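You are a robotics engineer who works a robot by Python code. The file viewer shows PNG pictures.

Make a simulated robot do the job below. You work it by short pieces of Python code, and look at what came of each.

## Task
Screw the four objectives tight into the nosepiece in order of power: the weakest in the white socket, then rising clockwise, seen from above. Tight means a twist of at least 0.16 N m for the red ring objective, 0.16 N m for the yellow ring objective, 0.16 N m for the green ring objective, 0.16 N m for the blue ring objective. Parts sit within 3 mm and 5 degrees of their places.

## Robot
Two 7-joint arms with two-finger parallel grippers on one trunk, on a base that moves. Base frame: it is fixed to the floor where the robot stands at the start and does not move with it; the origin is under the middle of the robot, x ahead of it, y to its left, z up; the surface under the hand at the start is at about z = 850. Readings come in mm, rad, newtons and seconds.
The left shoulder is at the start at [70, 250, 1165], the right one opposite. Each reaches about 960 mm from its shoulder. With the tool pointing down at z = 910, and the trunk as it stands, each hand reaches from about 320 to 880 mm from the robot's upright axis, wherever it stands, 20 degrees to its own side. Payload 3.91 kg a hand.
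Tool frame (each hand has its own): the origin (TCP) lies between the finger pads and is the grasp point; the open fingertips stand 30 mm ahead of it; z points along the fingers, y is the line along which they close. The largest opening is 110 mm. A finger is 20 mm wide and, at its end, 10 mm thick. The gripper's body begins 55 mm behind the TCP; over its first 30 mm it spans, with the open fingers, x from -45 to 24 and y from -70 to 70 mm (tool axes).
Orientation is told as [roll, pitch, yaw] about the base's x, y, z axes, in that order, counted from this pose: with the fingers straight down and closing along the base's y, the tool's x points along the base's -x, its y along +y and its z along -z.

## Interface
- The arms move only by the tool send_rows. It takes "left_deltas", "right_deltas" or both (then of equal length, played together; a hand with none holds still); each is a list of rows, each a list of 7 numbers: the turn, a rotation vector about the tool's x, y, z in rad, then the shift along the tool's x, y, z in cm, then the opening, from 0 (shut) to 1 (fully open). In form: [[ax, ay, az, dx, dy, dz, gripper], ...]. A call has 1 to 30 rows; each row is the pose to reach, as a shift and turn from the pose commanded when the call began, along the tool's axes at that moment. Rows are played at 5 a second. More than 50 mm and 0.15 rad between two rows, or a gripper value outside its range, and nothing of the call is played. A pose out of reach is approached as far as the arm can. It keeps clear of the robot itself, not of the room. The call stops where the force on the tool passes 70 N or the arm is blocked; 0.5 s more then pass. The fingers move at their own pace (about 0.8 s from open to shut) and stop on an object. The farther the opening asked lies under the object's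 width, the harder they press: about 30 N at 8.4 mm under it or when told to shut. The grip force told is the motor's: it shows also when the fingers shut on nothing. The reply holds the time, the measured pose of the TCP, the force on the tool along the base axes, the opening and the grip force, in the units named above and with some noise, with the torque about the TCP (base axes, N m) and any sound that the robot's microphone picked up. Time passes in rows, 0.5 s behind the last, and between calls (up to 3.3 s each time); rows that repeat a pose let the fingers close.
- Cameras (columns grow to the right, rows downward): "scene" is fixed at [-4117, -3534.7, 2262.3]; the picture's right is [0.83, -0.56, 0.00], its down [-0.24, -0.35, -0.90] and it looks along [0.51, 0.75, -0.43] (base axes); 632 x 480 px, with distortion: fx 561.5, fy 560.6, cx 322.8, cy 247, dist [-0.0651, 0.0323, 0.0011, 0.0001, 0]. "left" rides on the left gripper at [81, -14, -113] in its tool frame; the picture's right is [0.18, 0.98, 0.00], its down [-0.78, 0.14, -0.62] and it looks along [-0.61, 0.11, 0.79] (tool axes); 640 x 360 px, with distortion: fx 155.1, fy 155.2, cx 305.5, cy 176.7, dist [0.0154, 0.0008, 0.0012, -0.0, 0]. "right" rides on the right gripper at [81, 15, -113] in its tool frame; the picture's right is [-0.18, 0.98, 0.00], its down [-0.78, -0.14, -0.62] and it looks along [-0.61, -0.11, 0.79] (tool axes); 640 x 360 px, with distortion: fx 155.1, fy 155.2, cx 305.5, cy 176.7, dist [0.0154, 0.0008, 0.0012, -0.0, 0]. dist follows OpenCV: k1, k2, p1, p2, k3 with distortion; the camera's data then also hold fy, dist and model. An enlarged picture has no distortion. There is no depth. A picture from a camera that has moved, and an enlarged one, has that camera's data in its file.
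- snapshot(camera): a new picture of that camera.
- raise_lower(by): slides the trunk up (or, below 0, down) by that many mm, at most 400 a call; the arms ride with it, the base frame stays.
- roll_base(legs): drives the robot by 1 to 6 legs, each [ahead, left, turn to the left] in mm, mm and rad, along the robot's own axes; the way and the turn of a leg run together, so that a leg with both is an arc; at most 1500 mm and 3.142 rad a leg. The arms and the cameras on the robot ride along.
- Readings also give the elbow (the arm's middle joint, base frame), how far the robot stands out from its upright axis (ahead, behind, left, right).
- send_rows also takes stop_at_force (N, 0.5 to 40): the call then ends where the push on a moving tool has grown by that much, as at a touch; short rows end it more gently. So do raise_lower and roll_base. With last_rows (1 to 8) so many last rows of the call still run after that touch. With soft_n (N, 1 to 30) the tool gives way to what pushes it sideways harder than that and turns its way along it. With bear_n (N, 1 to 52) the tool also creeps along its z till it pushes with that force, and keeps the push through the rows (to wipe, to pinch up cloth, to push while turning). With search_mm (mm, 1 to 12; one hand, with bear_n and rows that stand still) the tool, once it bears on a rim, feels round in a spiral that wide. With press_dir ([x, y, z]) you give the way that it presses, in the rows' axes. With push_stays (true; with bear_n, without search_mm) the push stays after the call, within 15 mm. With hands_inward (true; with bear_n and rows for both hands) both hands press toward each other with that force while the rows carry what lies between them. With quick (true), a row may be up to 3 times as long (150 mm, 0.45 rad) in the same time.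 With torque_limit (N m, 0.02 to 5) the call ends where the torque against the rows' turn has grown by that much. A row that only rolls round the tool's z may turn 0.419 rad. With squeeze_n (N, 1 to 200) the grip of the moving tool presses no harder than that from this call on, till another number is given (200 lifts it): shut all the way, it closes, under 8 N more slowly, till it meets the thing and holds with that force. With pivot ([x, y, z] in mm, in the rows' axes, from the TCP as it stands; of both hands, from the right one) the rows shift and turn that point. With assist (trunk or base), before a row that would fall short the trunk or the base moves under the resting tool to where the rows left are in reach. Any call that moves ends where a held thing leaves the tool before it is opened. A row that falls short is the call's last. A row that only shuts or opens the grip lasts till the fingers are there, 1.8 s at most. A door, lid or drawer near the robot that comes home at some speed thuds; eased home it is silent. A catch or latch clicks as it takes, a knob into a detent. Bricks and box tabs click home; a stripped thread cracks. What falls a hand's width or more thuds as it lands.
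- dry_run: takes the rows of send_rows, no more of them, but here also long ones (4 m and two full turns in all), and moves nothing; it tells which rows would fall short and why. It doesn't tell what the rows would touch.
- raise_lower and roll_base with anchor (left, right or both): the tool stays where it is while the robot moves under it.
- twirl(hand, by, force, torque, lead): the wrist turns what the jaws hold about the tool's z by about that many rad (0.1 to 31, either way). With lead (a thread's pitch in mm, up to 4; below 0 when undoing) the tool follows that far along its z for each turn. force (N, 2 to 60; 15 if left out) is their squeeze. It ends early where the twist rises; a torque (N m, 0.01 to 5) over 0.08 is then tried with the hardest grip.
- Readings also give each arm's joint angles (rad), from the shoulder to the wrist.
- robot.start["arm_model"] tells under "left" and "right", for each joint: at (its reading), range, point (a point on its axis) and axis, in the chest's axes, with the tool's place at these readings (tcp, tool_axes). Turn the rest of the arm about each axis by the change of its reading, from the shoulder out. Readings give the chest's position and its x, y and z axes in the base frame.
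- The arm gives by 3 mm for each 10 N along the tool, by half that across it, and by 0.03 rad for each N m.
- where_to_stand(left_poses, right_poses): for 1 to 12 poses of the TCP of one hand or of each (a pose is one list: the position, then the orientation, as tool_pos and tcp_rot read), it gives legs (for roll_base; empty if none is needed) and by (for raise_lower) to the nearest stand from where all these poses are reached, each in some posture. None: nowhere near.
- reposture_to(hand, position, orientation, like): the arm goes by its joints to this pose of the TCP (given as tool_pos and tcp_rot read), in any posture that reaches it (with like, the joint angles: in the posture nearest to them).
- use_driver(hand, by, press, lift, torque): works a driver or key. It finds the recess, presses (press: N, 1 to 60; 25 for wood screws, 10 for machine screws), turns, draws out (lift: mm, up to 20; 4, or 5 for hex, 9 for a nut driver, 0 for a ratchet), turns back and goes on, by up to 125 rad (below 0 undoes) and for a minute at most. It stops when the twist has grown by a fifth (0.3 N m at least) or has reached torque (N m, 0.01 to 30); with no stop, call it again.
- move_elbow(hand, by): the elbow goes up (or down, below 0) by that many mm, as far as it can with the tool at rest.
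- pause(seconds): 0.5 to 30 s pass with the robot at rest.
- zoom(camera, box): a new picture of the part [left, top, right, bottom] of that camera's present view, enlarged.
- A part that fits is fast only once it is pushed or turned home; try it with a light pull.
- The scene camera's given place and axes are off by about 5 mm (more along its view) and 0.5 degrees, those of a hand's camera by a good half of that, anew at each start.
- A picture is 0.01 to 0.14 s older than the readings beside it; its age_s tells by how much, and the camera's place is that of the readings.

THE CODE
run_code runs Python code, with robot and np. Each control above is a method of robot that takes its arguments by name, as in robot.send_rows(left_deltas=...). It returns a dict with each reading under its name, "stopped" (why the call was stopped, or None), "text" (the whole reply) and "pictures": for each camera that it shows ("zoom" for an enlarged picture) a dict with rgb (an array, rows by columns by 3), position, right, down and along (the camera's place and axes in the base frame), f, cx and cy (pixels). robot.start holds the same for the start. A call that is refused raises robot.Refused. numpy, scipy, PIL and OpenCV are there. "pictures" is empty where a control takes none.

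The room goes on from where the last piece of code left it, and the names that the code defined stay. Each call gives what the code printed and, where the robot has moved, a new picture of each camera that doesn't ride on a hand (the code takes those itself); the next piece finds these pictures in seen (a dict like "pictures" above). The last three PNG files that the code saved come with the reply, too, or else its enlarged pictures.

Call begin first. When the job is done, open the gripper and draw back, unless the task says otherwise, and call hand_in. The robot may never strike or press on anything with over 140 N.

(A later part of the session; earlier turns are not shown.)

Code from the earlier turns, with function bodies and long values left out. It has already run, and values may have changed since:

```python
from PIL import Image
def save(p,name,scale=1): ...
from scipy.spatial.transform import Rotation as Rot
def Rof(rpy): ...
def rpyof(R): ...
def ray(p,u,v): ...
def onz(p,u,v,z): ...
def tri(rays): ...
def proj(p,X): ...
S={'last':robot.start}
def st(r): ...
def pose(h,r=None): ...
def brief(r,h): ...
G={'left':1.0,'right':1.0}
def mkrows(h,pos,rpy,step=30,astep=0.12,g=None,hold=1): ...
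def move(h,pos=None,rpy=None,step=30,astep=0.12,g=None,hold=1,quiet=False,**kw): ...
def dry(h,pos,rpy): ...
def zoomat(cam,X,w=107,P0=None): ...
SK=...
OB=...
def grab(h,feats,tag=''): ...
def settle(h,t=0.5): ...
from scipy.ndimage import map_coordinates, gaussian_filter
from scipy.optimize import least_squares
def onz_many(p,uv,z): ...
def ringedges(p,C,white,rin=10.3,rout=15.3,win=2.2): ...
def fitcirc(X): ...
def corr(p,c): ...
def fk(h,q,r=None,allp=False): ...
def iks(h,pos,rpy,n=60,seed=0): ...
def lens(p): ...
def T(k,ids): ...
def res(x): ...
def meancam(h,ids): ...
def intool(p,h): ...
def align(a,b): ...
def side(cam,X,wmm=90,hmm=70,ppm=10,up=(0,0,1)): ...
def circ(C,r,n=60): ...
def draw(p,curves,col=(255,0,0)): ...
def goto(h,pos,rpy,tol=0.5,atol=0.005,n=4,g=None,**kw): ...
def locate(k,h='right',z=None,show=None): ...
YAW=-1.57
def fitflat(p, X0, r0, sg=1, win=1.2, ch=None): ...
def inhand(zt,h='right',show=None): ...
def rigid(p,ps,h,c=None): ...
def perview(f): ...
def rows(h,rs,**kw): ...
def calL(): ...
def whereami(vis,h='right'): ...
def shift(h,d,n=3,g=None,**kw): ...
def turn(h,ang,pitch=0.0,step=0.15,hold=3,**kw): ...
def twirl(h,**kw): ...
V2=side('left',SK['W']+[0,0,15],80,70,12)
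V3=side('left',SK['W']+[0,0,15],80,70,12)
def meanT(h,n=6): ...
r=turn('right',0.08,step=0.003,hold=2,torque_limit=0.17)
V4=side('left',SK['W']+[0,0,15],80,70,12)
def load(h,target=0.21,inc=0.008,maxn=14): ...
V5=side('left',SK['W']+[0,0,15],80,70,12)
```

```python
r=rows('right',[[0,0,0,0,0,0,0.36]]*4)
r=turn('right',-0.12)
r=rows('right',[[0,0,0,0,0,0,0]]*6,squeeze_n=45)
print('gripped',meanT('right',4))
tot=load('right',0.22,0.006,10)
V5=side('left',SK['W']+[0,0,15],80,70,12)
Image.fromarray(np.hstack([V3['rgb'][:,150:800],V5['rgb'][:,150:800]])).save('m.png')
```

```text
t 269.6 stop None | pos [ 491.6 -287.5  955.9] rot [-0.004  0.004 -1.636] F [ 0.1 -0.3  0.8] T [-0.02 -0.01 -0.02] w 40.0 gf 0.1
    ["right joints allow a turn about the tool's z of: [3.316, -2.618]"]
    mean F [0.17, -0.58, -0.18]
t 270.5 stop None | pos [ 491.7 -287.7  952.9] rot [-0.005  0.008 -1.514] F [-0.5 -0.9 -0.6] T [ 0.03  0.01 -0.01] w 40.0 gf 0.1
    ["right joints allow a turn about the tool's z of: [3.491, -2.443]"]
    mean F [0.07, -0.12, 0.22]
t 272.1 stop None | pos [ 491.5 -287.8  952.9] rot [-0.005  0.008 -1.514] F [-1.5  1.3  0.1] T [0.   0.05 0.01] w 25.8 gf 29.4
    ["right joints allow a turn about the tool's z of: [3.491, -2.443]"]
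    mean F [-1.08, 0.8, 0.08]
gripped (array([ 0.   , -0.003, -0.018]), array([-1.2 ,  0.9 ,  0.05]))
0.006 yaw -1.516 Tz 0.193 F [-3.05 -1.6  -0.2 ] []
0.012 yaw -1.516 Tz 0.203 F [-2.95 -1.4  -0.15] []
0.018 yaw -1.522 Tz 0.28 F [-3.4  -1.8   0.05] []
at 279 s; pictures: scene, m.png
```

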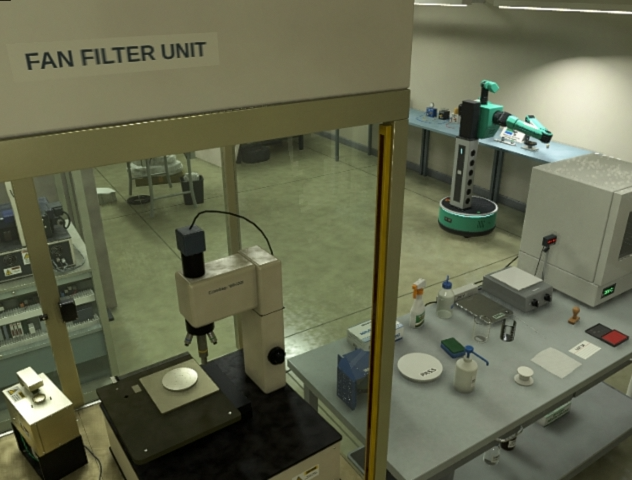

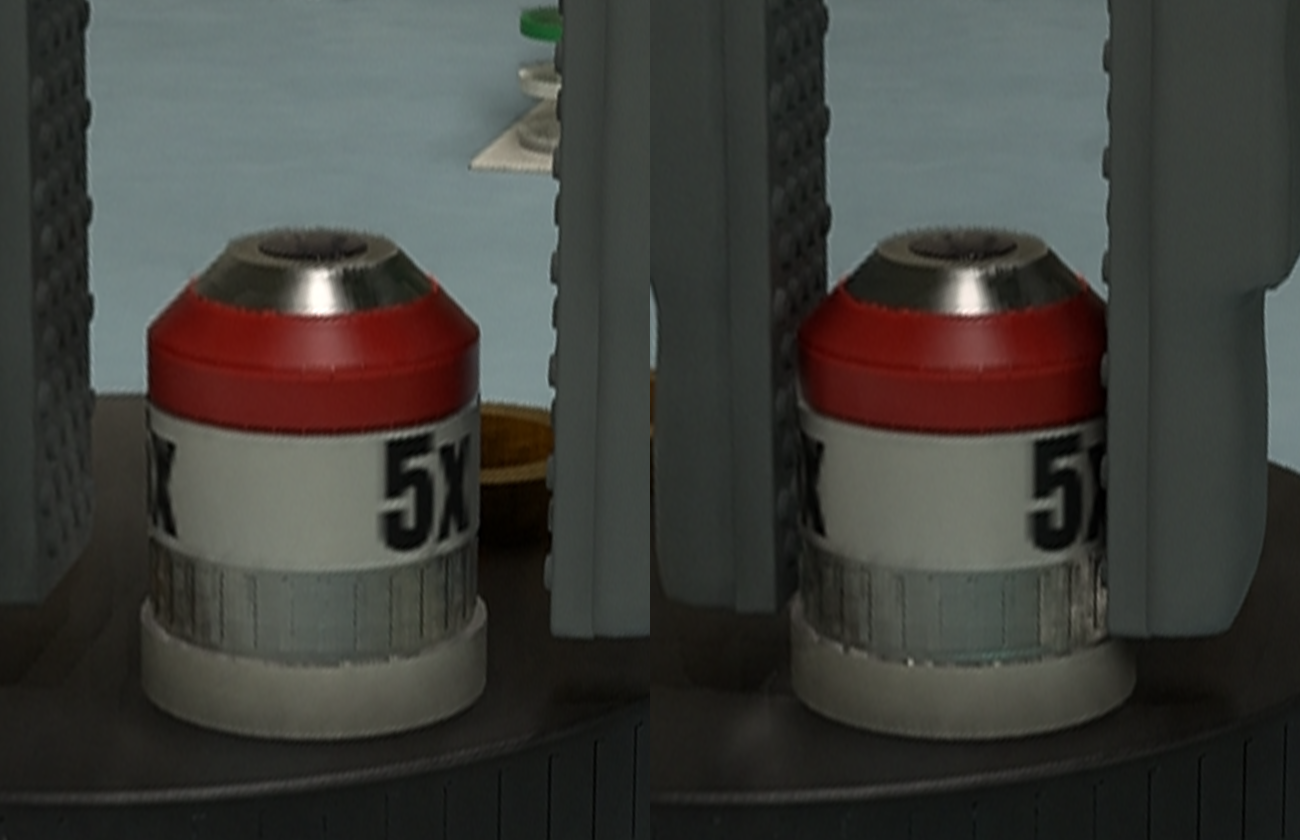

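```python
r=turn('right',-0.012,hold=1)
r=rows('right',[[0,0,0,0,0,0,0.42]]*4)
r=rows('right',[[0,0,0,0,0,-d,0.42] for d in (0.5,1.5,3,5,7,7)])
r=st(robot.move_elbow(hand='right',by=150));brief(r,'right');print(r['right_elbow'],r['right_joint angles'])
move('right',[696,-390,1010],[0,0,YAW],hold=1,g=0.6)
move('right',[696.3,-390.5,945],[0,0,YAW],hold=3,step=15)
print(locate('yellow',show='z1.png'))
```

```text
t 279.1 stop None | pos [ 491.6 -287.8  952.9] rot [-0.007  0.009 -1.522] F [-4.7 -1.5  0. ] T [-0.05 -0.03  0.07] w 25.8 gf 29.8
    ["right joints allow a turn about the tool's z of: [3.491, -2.443]"]
t 280.3 stop None | pos [ 491.8 -288.3  953.7] rot [-0.007  0.009 -1.525] F [ 0.4  0.  -0.9] T [-0.01  0.    0.01] w 45.8 gf 0.1
    ["right joints allow a turn about the tool's z of: [3.491, -2.443]"]
    mean F [-0.67, -0.5, 0.19]
t 281.9 stop None | pos [ 490.4 -288.7 1024.9] rot [-0.007  0.009 -1.525] F [-0.1 -0.1 -0.1] T [-0.03  0.02  0.  ] w 45.8 gf 0.0
    ["right joints allow a turn about the tool's z of: [3.316, -2.443]"]
t 284.0 stop None | pos [ 490.8 -288.2 1024.9] rot [-0.007  0.009 -1.525] F [-0.4  0.4 -0.1] T [0.   0.01 0.04] w 45.8 gf 0.0
[320.7, -614.3, 1180.9] [1.45, 1.208, -1.365, 2.358, -1.529, 1.662, -0.468]
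t 286.1 stop None | pos [ 696.3 -389.  1008.3] rot [ 0.003  0.    -1.565] F [ 0.7 -0.7  0.1] T [ 0.02 -0.01  0.02] w 65.8 gf 0.1
t 287.8 stop None | pos [ 694.8 -389.7  946.5] rot [ 0.003  0.    -1.565] F [-0.1  0.1 -0.4] T [-0.01 -0.02  0.03] w 65.8 gf 0.0
(array([ 696.422, -391.089,  889.919]), (array([ 711.729, -310.637, 1060.873]), array([-0.081, -0.424, -0.902])), np.float64(0.9467889908256881))
at 288 s; pictures: scene, z1.png
```

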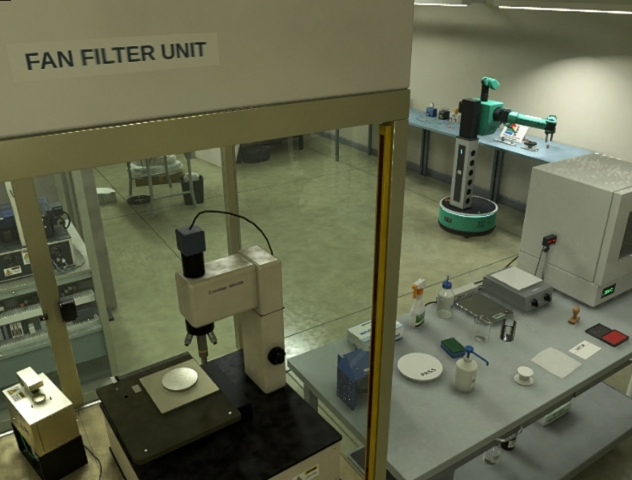

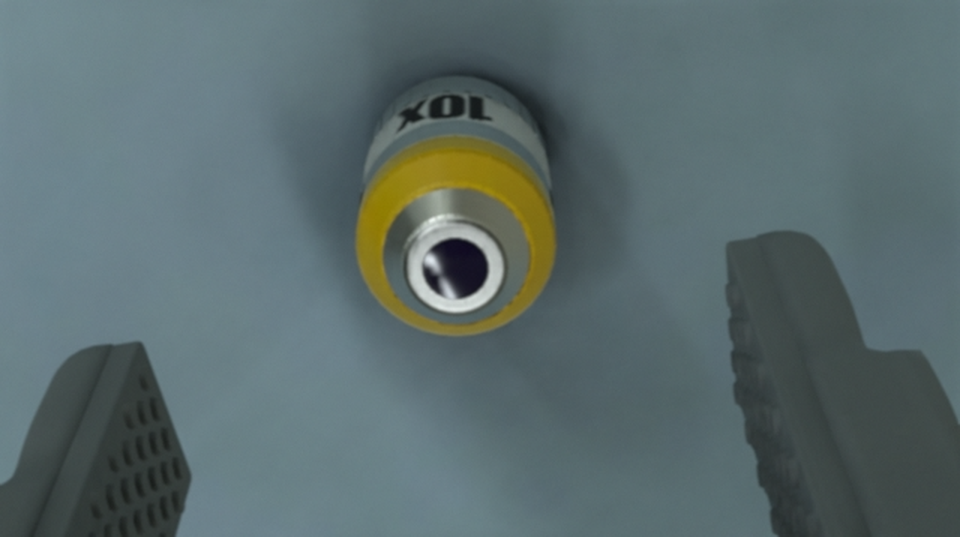

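```python
r=move('right',[696.4,-390.7,905],[0,0,YAW],step=8,hold=3,stop_at_force=6)
r=move('right',[696.4,-390.7,889.5],[0,0,YAW],step=4,hold=3,stop_at_force=6)
r=settle('right');zt=pose('right')[0][2]-OB['yellow'][2]-.7
print(zt,inhand(zt,show='z1.png')[0])
save(side('left',OB['yellow']-[0,0,16],110,70,8),'z2.png')
```

```text
t 290.2 stop None | pos [ 696.2 -389.9  904.5] rot [ 0.002  0.003 -1.574] F [ 0.9  0.8 -0.2] T [ 0.02  0.   -0.02] w 65.8 gf 0.0
t 291.8 stop None | pos [ 700.  -393.3  888.3] rot [-0.003 -0.006 -1.575] F [ 0.6 -0.3  0. ] T [ 0.01  0.02 -0.03] w 65.8 gf 0.1
-2.219425641266594 (array([ 3.165, -3.148,  4.327]), np.float64(0.19467987572265127), 72)
at 292 s; pictures: scene, z1.png, z2.png
```

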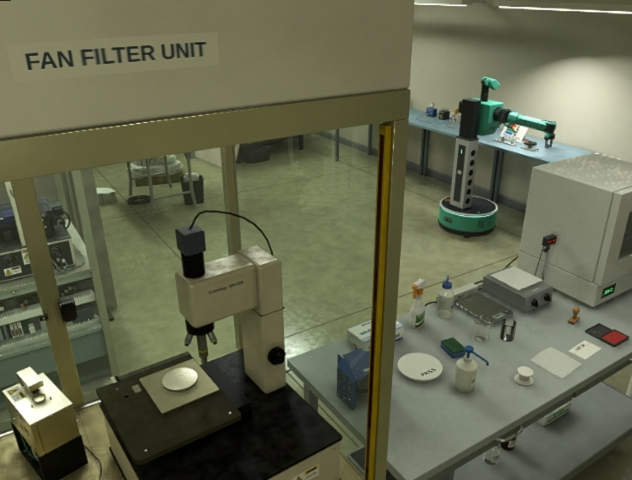

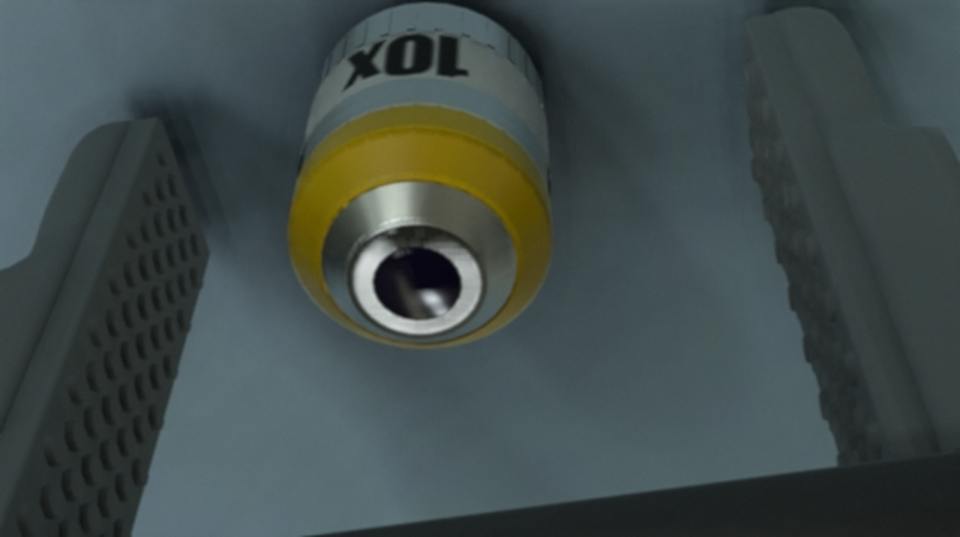

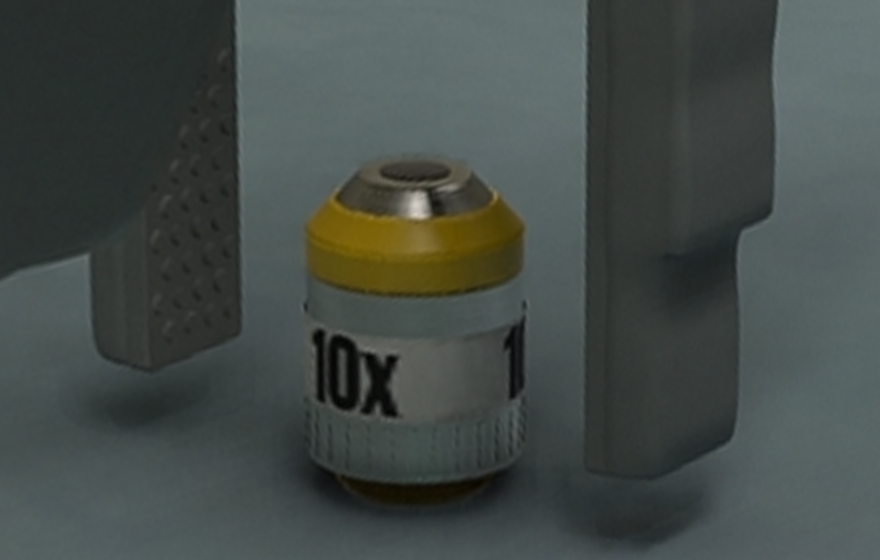

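```python
def centre(ztop,zwant,h='right',tol=0.6,n=7,gain=0.8):
    for i in range(n):
        p,R=pose(h);zt=p[2]-ztop-.7;q=inhand(zt)[0][0]
        rv=Rot.from_matrix(R.T@Rof([0,0,rpyof(R)[2]])).as_rotvec()
        print(i,p,rpyof(R),'off',q)
        dz=p[2]-zwant
        if np.hypot(*q[:2])<tol and abs(dz)<1.3 and np.linalg.norm(rv)<.012: break
        st(robot.send_rows(**{h+'_deltas':[[float(v) for v in [*(rv*.6),q[0]*gain/10,q[1]*gain/10,dz*gain/10,G[h]]]]*4}))
    return q
q=centre(OB['yellow'][2],890)
```

```text
0 [ 700.1 -393.4  888.4] [-0.003 -0.006 -1.575] off [ 3.166 -3.146  4.327]
1 [ 697.6 -389.9  890.7] [-0.003 -0.006 -1.577] off [ 0.174 -0.734  4.365]
2 [ 696.6 -391.7  891. ] [ 0.001  0.003 -1.573] off [-0.497 -0.07   4.407]
at 294 s; pictures: scene, 463_zoom.png, 466_zoom.png, 469_zoom.png
```

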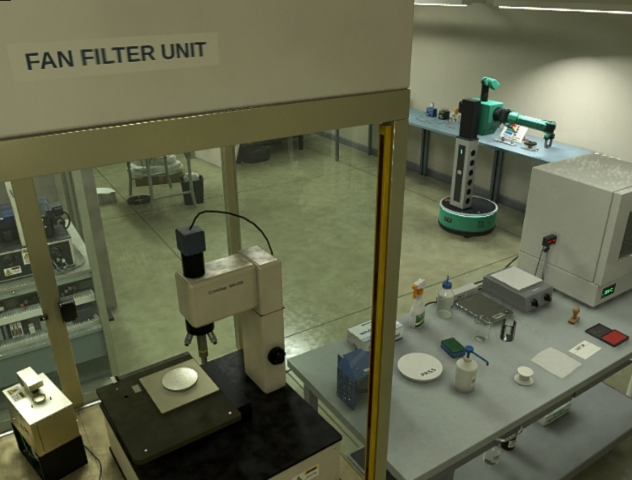

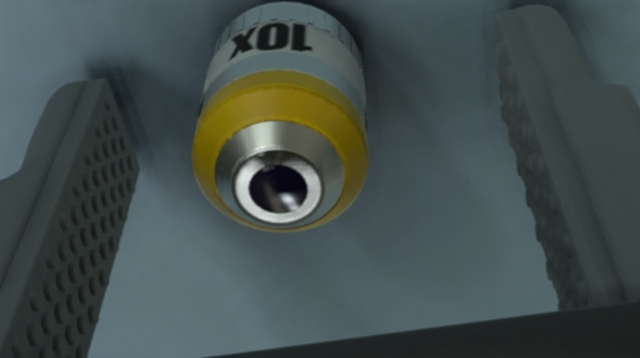

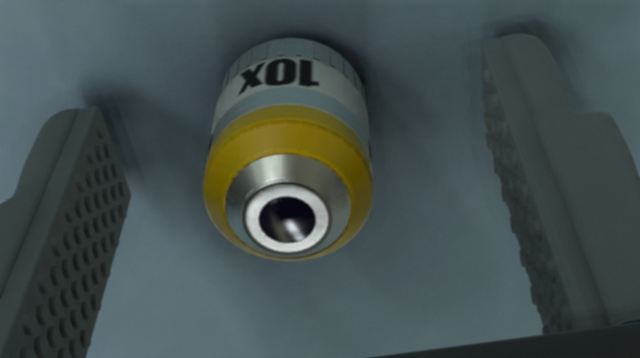

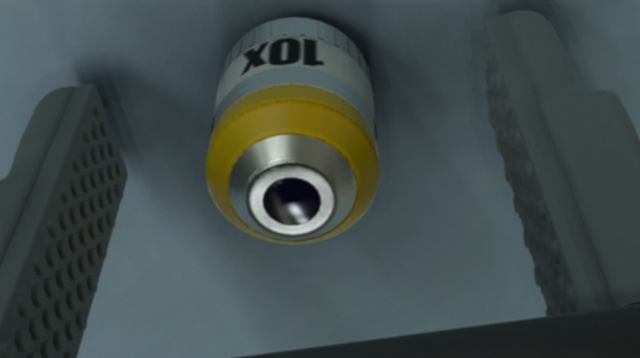

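```python
r=rows('right',[[0,0,0,0,0,0,0.36]]*2)
r=rows('right',[[0,0,0,0,0,0,0]]*5,squeeze_n=20)
GP=pose('right')[0];ZT=GP[2]-OB['yellow'][2]-.7;ZB=GP[2]-849;print(ZT,ZB,inhand(ZT)[0])
r=rows('right',[[0,0,0,0,0,-d,0] for d in (0.3,1,2,4,6,8,10,12,12)])
E=inhand(ZT)[0][0];print(E)
move('right',[544.8,-290,1010],[0,0,YAW],hold=2)
move('right',[544.8,-290,921.2+ZB+8],[0,0,YAW],hold=3,step=10)
settle('right')
print(whereami(['FR','NR']),whereami(['FL','FR','NR']),SK['FL'])
v=side('left',SK['FL']+[0,0,18],80,70,12);save(v,'z1.png')
z=zoomat('right',SK['FL']+[-20,-20,0],200);save(z,'z2.png',2)
```

```text
t 294.9 stop None | pos [ 696.1 -391.9  891.4] rot [ 0.001  0.005 -1.574] F [ 0.2 -0.7 -0.4] T [-0.01 -0.05  0.02] w 39.7 gf 0.1
    ["right joints allow a turn about the tool's z of: [4.014, -1.92]"]
    mean F [0.03, -0.16, -0.12]
t 296.7 stop None | pos [ 696.1 -391.5  891.2] rot [ 0.003  0.005 -1.573] F [ 0.  -0.2  1.8] T [0.03 0.04 0.02] w 25.9 gf 17.5
    ["right joints allow a turn about the tool's z of: [4.014, -1.92]"]
    mean F [-0.12, 0.12, 0.47]
0.5805743587334746 42.200000000000045 (array([1.225, 0.951, 4.896]), np.float64(0.731042794343874), 59)
t 298.8 stop None | pos [ 696.3 -391.1 1011.7] rot [ 0.003  0.003 -1.573] F [ 0.4 -0.5 -1.3] T [ 0.05  0.   -0.01] w 25.9 gf 17.5
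    ["right joints allow a turn about the tool's z of: [3.84, -1.92]"]
[1.445 1.036 4.688]
t 300.8 stop None | pos [ 543.5 -291.5 1009.1] rot [-0.005  0.001 -1.567] F [ 0.1 -0.5 -1.3] T [-0.01 -0.01  0.01] w 25.9 gf 17.4
t 302.3 stop None | pos [ 545.3 -288.9  971.3] rot [-0.001  0.001 -1.571] F [-0.1 -0.1 -1.7] T [-0.02 -0.01  0.  ] w 25.9 gf 17.7
(array([ 545.767, -290.534,  971.767]), array([ 0.467, -1.534,  0.267]), np.float64(0.10350861800564459)) (array([ 545.686, -290.698,  971.561]), array([ 0.386, -1.698,  0.061]), np.float64(0.1114727833999698)) [ 544.813 -289.95   921.186]
at 303 s; pictures: scene, z1.png, z2.png
```

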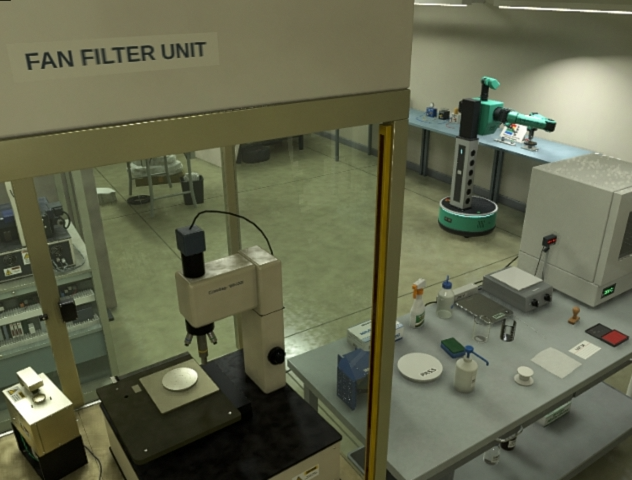

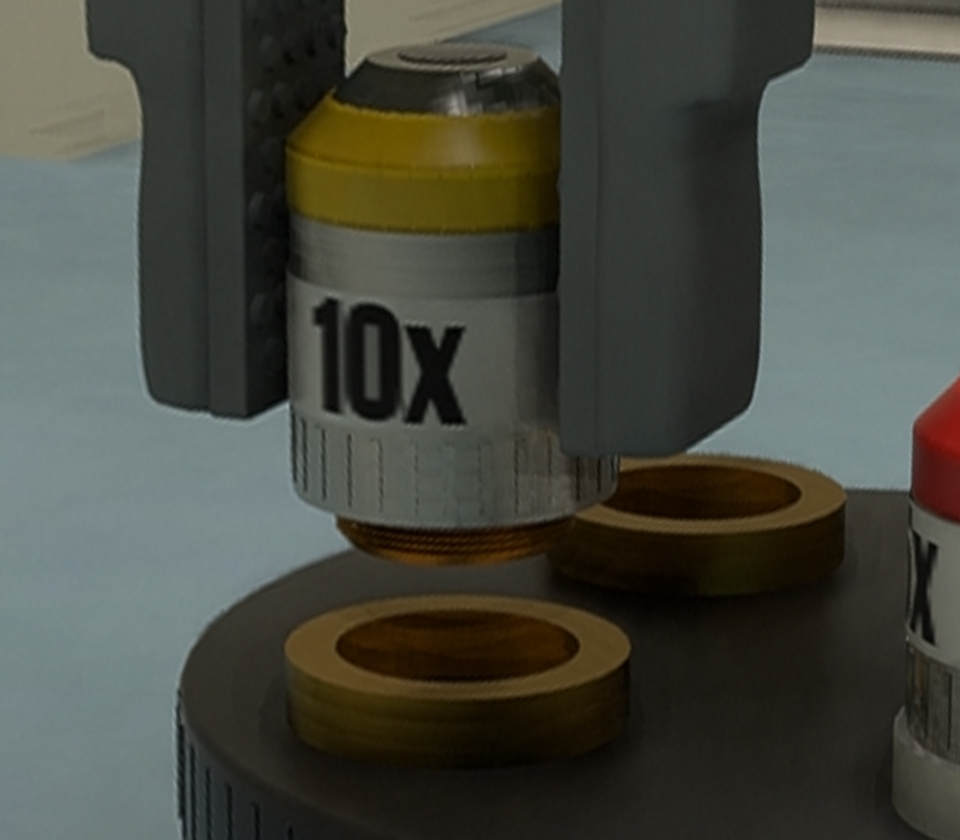

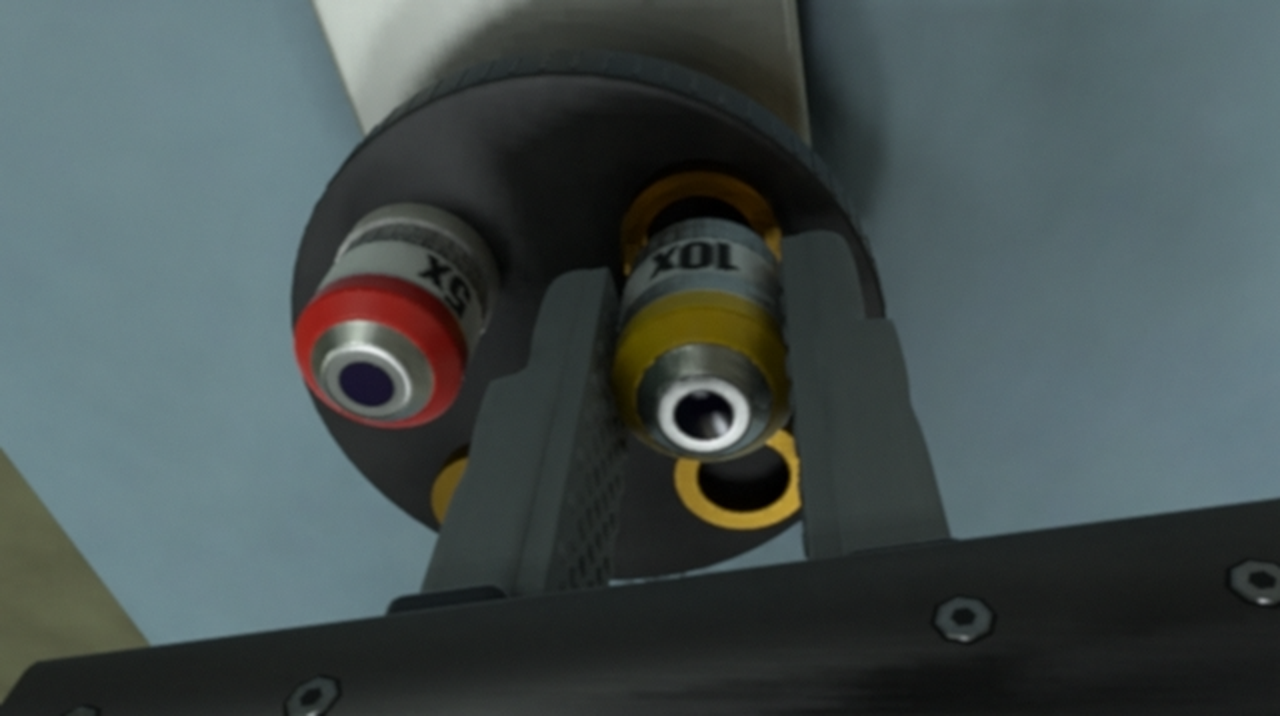

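```python
def edgepts(p,c,r0,sg,win,ch=None,thr=0.5):
    im=gaussian_filter(p['rgb'].astype(float).mean(2) if ch is None else ch,0.8);pts=[]
    for a in np.linspace(0,2*np.pi,90,endpoint=False):
        u=np.array([np.cos(a),np.sin(a),0]);rs=np.arange(r0-win,r0+win,0.03);uv=proj(p,c+np.outer(rs,u));v=map_coordinates(im,[uv[:,1],uv[:,0]],order=1,mode='nearest')
        g=sg*np.gradient(gaussian_filter(v,2));i=np.argmax(g)
        if 2<i<len(rs)-3 and g[i]>thr: pts.append(c+u*rs[i])
    return np.array(pts)
def lensfit(p,X):
    im=gaussian_filter(p['rgb'].astype(float).mean(2),0.8);th=np.linspace(0,2*np.pi,48,endpoint=False);U=np.stack([np.cos(th),np.sin(th),0*th],1)
    def samp(Y): uv=proj(p,Y);return np.sqrt(map_coordinates(im,[uv[:,1],uv[:,0]],order=1,mode='nearest'))
    best=max(((np.minimum(samp(X+[dx,dy,0]+U*4.8)-samp(X+[dx,dy,0]+U*3.95),3).mean(),dx,dy) for dx in np.arange(-3,3.1,.2) for dy in np.arange(-3,3.1,.2)))
    c=X+[best[1],best[2],0];P_=edgepts(p,c,4.38,1,.6)
    f=lambda q:np.hypot(P_[:,0]-q[0],P_[:,1]-q[1])-q[2]
    s=least_squares(f,[*c[:2],4.38],loss='cauchy',f_scale=.05);return s.x,float(np.median(np.abs(s.fun))),len(P_)
def inhand(zt,h='right',show=None):
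    p,R=pose(h);zz=zoomat(h,p+R@[0,0,zt+8]);q=intool(zz,h);l=lens(zz)
    X=onz(q,*l[0],zt) if l is not None else np.array([0,0,zt])
    o=lensfit(q,X)
    if show: Image.fromarray(draw(q,[circ([*o[0][:2],zt],o[0][2])])).resize((1280,716)).save(show)
    return o,q
o,q=inhand(ZT,show='z1.png');print(o)
```

```text
(array([-0.968,  0.211,  4.397]), 0.025084755624113164, 90)
at 303 s; pictures: z1.png
```

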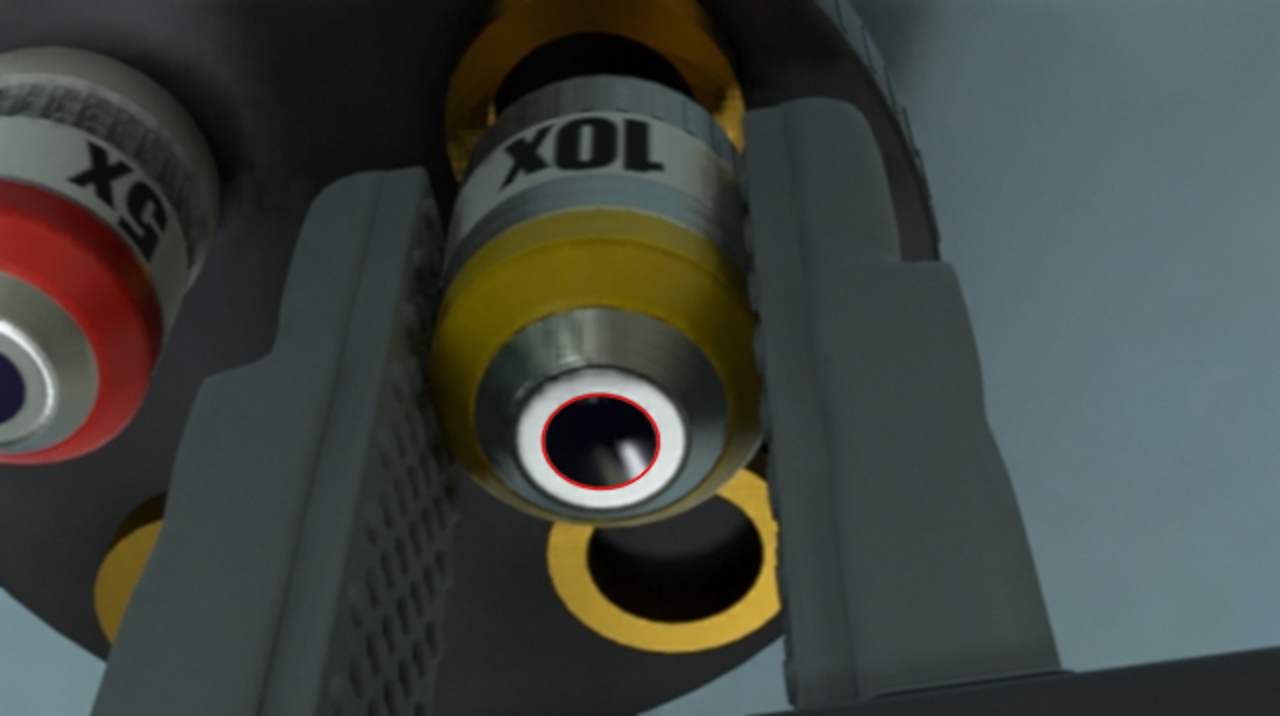

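```python
E=o[0].copy()
def objoff(k,vis):
    w=whereami(vis);p,R=pose('right');X=w[0]+R@np.array([E[0],E[1],ZB])
    return X-SK[k],w
r=shift('right',[-1.1,1.6,-5],4)
print(objoff('FL',['FL','FR']))
v=side('left',SK['FL']+[0,0,18],80,70,12);save(v,'z1.png')
```

```text
t 303.7 stop None | pos [ 546.3 -287.6  966.6] rot [-0.001  0.001 -1.571] F [ 0.4  0.1 -1.6] T [0.   0.01 0.01] w 25.9 gf 17.1
    ["right joints allow a turn about the tool's z of: [3.491, -2.443]"]
    mean F [0.08, 0.13, -1.0]
(array([ 0.901, -0.295,  2.595]), (array([ 545.546, -289.319,  965.983]), array([-0.754, -1.719, -0.617]), np.float64(0.1188875565807983)))
at 304 s; pictures: scene, z1.png
```

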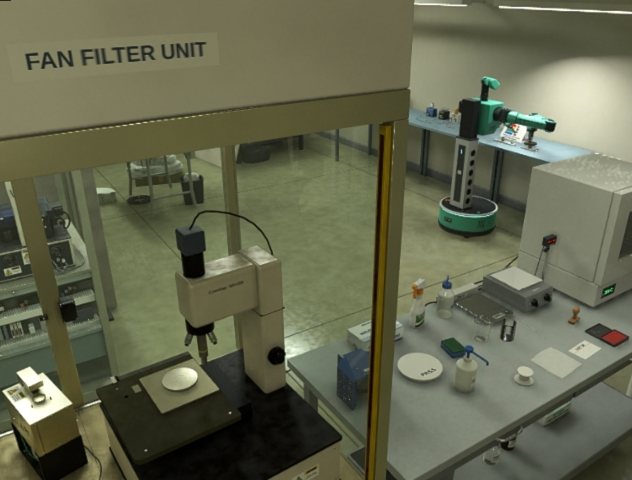

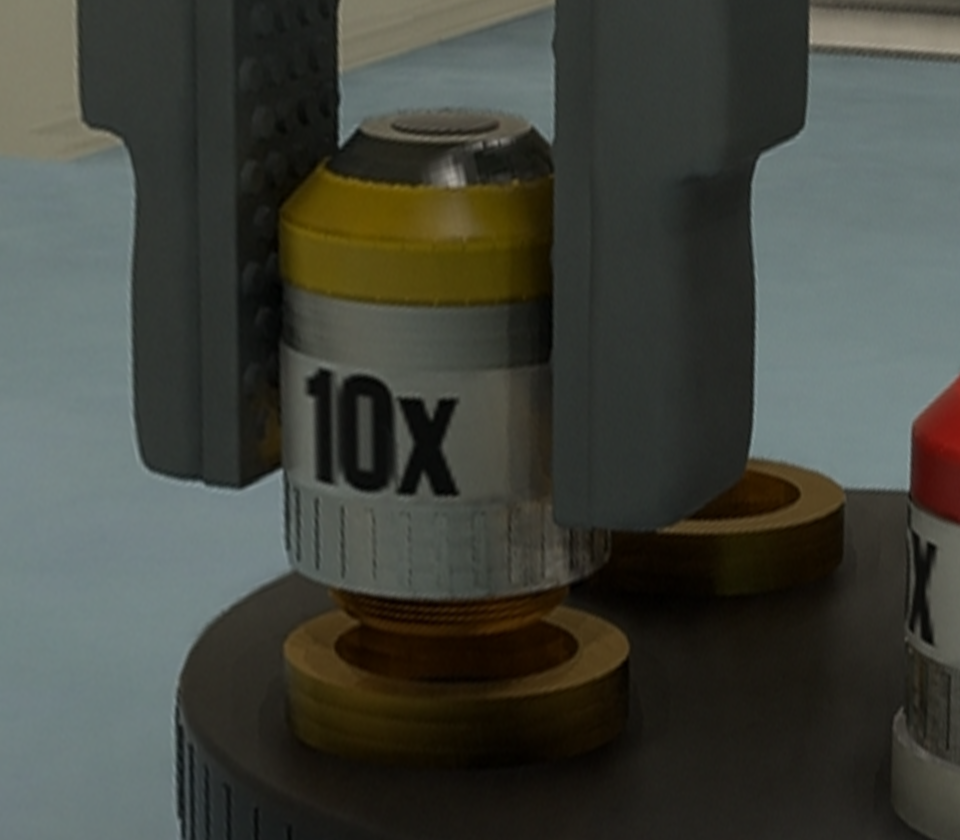

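```python
for i in range(3):
    d,w=objoff('FL',['FL','FR']);print(d)
    if np.hypot(*d[:2])<.5: break
    r=shift('right',[-d[0]*.8,-d[1]*.8,0],4)
d,w=objoff('FL',['FL','FR']);print(d)
if np.hypot(*d[:2])<1:
    r=rows('right',[[0,0,0,0,0,t/10,0] for t in np.arange(.5,d[2]+4,0.5)],stop_at_force=3)
    r=settle('right',1);print(r['right_mean force']);print(objoff('FL',['FL','FR']))
V0=side('left',SK['FL']+[0,0,18],80,70,12);save(V0,'z1.png')
```

```text
[ 0.897 -0.302  2.581]
t 304.6 stop None | pos [ 543.7 -287.1  965.9] rot [-0.001  0.001 -1.571] F [ 0.7  0.9 -1.7] T [ 0.02 -0.01  0.  ] w 25.9 gf 17.2
    ["right joints allow a turn about the tool's z of: [3.491, -2.443]"]
    mean F [-0.21, -0.15, -1.17]
[-0.537  0.178  1.944]
t 305.5 stop None | pos [ 544.8 -287.9  967.6] rot [-0.001  0.001 -1.571] F [-0.2  0.3 -1.9] T [-0.05  0.02  0.02] w 25.9 gf 17.4
    ["right joints allow a turn about the tool's z of: [3.491, -2.443]"]
    mean F [-0.02, -0.29, -1.24]
[0.27  0.615 2.463]
t 306.4 stop None | pos [ 544.8 -288.   967.5] rot [-0.001  0.001 -1.571] F [ 0.5  0.3 -1.7] T [0.   0.03 0.  ] w 25.9 gf 17.7
    ["right joints allow a turn about the tool's z of: [3.491, -2.443]"]
    mean F [-0.02, -0.23, -1.2]
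[0.27  0.549 2.459]
t 308.8 stop stopped in row 9 (right hand): the force on the tool changed by as much as was asked; the commanded pose now lies on the row's line, as far along as the tool got | pos [ 544.7 -288.3  961.3] rot [-0.003  0.    -1.573] F [ 0.7 -3.5 -0.9] T [-0.05  0.05  0.01] w 25.9 gf 17.2
    ["right joints allow a turn about the tool's z of: [3.491, -2.443]", "stopped in row 9 (right hand): the force on the tool changed by as much as was asked; the commanded pose now lies on the row's line, as far along as the tool got"]
[0.1, -3.68, -2.02]
(array([-0.239, -3.34 , -5.669]), (array([ 544.492, -292.322,  957.718]), array([-0.208, -4.022, -3.582]), np.float64(0.5536316195706537)))
at 310 s; pictures: scene, z1.png
```

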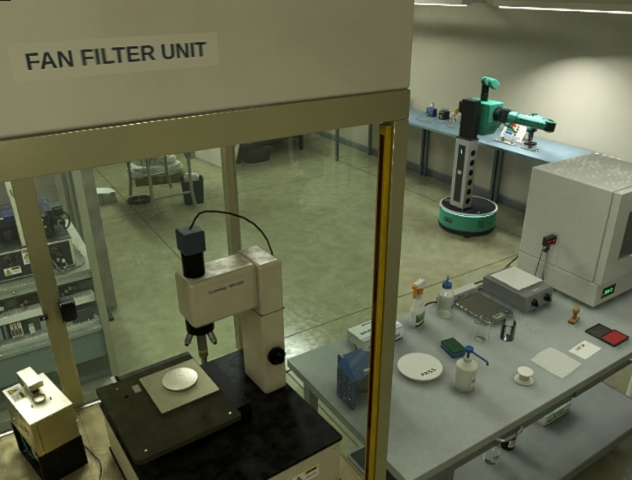

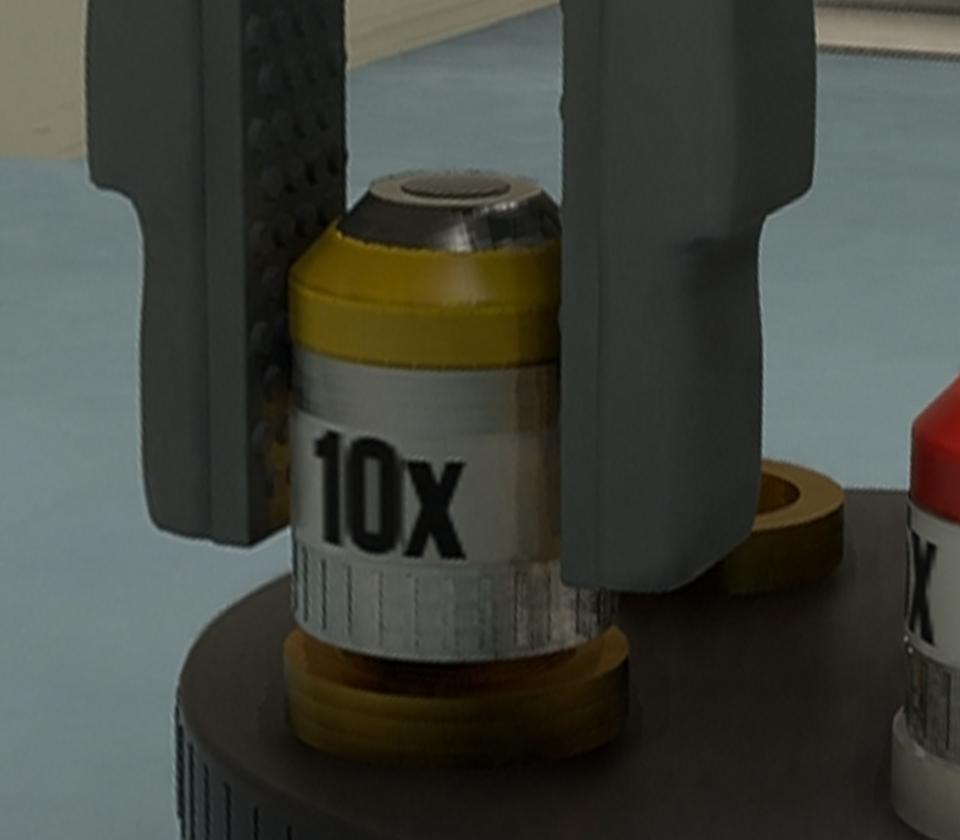

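```python
r=shift('right',[0,-0.5,0],2)
r=turn('right',1.5,0.7,torque_limit=0.1,pivot=[float(E[0]),float(E[1]),0.])
r=rows('right',[[0,0,0,0,0,0,0.35]]*4)
r=turn('right',-1.5)
V1=side('left',SK['FL']+[0,0,18],80,70,12)
HT={'red':31.5,'yellow':36.7}
q=centre(921.2+2.6+HT['yellow'],961.5,tol=.6,n=5)
Image.fromarray(np.hstack([V0['rgb'][:,150:800],V1['rgb'][:,150:800]])).save('m.png')
```

```text
t 310.2 stop None | pos [ 544.7 -288.3  961.3] rot [-0.003  0.    -1.571] F [ 0.  -3.5 -2. ] T [-0.03  0.01  0.03] w 25.9 gf 17.5
    ["right joints allow a turn about the tool's z of: [3.491, -2.443]"]
t 312.9 stop None | pos [ 547.  -289.5  961.9] rot [ 0.    0.   -3.07] F [ 1.6 -3.8 -1.3] T [-0.01  0.01  0.02] w 25.9 gf 17.6
    ["right joints allow a turn about the tool's z of: [1.92, -4.014]"]
    mean F [0.71, -4.26, -1.82]
t 314.9 stop None | pos [ 545.7 -289.6  961. ] rot [-0.002  0.    -3.07 ] F [ 0.2  0.3 -0.1] T [-0.01 -0.03  0.02] w 39.3 gf 0.0
    ["right joints allow a turn about the tool's z of: [1.92, -4.014]"]
    mean F [0.26, -0.15, -0.21]
t 317.6 stop None | pos [ 546.1 -287.9  963.8] rot [ 0.     0.007 -1.573] F [ 0.1 -0.2  0.1] T [ 0.01 -0.01 -0.02] w 39.3 gf 0.1
    ["right joints allow a turn about the tool's z of: [3.491, -2.443]"]
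    mean F [0.09, -0.25, -0.06]
0 [ 546.1 -287.9  963.8] [ 0.     0.007 -1.573] off [-1.774 -0.345  4.42 ]
1 [ 544.7 -289.6  959.8] [ 0.004 -0.007 -1.575] off [0.579 0.368 4.341]
2 [ 544.4 -288.9  962.6] [-0.006  0.    -1.575] off [0.447 0.373 4.384]
at 319 s; pictures: scene, m.png
```

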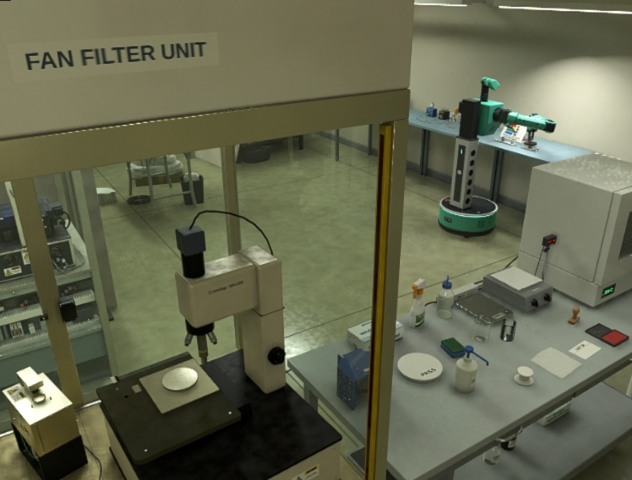

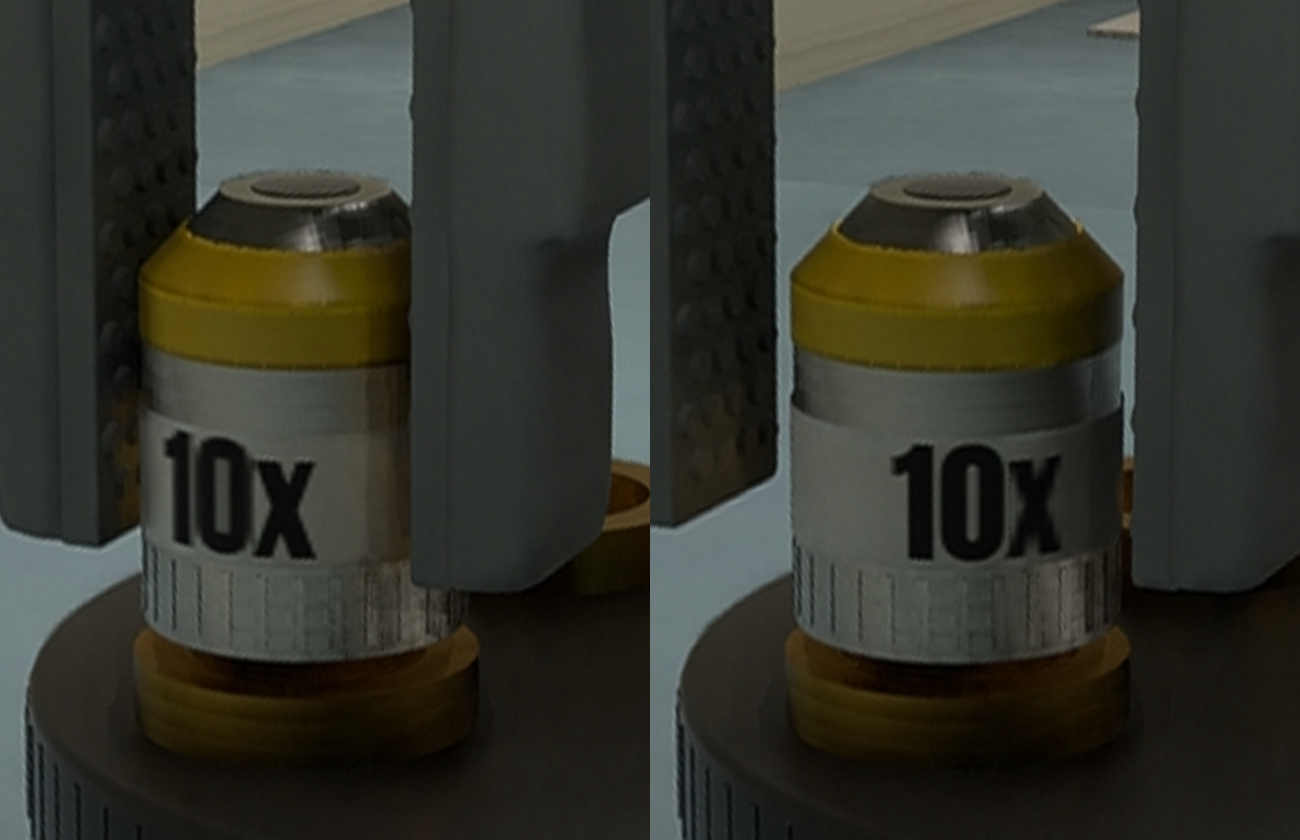

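```python
print(S['last']['right_elbow'])
r=twirl('right',by=21,force=12,lead=0.706)
print(r['right_elbow'])
V2=side('left',SK['FL']+[0,0,18],80,70,12)
Image.fromarray(np.hstack([V1['rgb'][:,150:800],V2['rgb'][:,150:800]])).save('m.png')
```

```text
[345.7, -603.4, 1150.7]
t 387.4 stop None | pos [ 545.4 -289.1  959.7] rot [0.001 0.002 2.544] F [-0.2  0.  -0.5] T [-0.04  0.03  0.02] w 41.5 gf 0.0
    ['fingers rolled: 20.996', 'strokes: 8']
[336.0, -576.3, 1051.4]
at 387 s; pictures: scene, m.png
```

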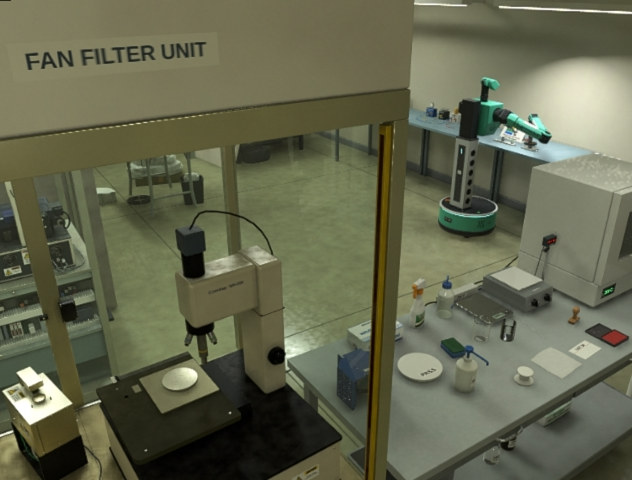

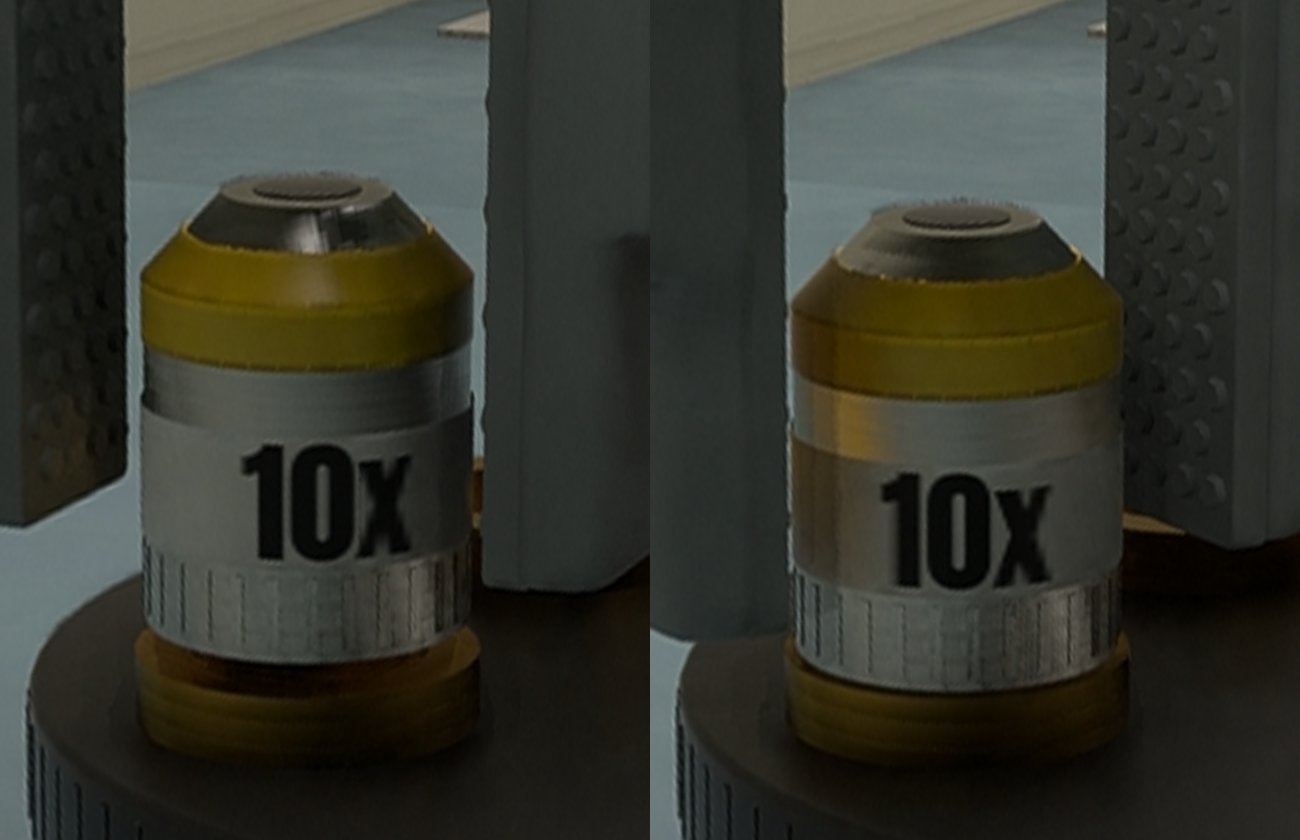

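```python
G['right']=0.36
r=turn('right',-2.17)
q=centre(921.2+0.3+HT['yellow'],959.5,tol=.7,n=4)
r=rows('right',[[0,0,0,0,0,0,0]]*6,squeeze_n=45)
y0=r['right_tcp_rot'][2]
r=turn('right',1.6,0.7,step=0.08,torque_limit=0.12)
for i in range(3):
    if r['stopped']: break
    r=turn('right',0.54,0.7,step=0.02,hold=2,torque_limit=0.12)
print('turned',(y0-r['right_tcp_rot'][2])%(2*np.pi))
V3=side('left',SK['FL']+[0,0,18],80,70,12)
Image.fromarray(np.hstack([V2['rgb'][:,150:800],V3['rgb'][:,150:800]])).save('m.png')
```

```text
t 391.1 stop None | pos [ 545.9 -289.4  959.2] rot [-0.003 -0.001 -1.564] F [-0.5 -0.7  0.5] T [ 0.01  0.03 -0.02] w 39.4 gf 0.0
    ["right joints allow a turn about the tool's z of: [3.491, -2.443]"]
    mean F [0.52, 0.18, -0.48]
0 [ 545.9 -289.4  959.2] [-0.003 -0.001 -1.564] off [-0.093 -0.172  4.365]
t 392.7 stop None | pos [ 546.1 -289.   958.8] rot [ 0.001 -0.006 -1.564] F [ 1.9 -0.3  0.2] T [ 0.   -0.04 -0.01] w 25.6 gf 29.5
    ["right joints allow a turn about the tool's z of: [3.491, -2.443]"]
    mean F [1.59, -0.17, 0.35]
t 397.4 stop None | pos [ 545.6 -289.4  958. ] rot [0.004 0.    3.116] F [ 5.9 -1.5 -1.2] T [ 0.   -0.07  0.04] w 25.6 gf 30.3
    ["right joints allow a turn about the tool's z of: [1.92, -4.014]"]
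    mean F [5.56, -1.84, -0.35]
t 403.3 stop None | pos [ 545.5 -289.7  958. ] rot [0.001 0.001 2.575] F [ 4.2 -3.2 -0.2] T [-0.06 -0.04  0.01] w 25.6 gf 30.0
    ["right joints allow a turn about the tool's z of: [1.396, -4.538]"]
    mean F [4.57, -3.1, 0.36]
t 407.4 stop stopped in row 10 (right hand): the torque grew by the amount asked; the commanded pose is now the measured one | pos [ 545.4 -289.8  958. ] rot [0.    0.001 2.385] F [ 3.5 -1.8  0.7] T [ 0.02 -0.04  0.04] w 25.6 gf 29.6
    ["right joints allow a turn about the tool's z of: [1.222, -4.712]", 'stopped in row 10 (right hand): the torque grew by the amount asked; the commanded pose is now the measured one']
turned 2.3341853071795864
at 407 s; pictures: scene, m.png
```

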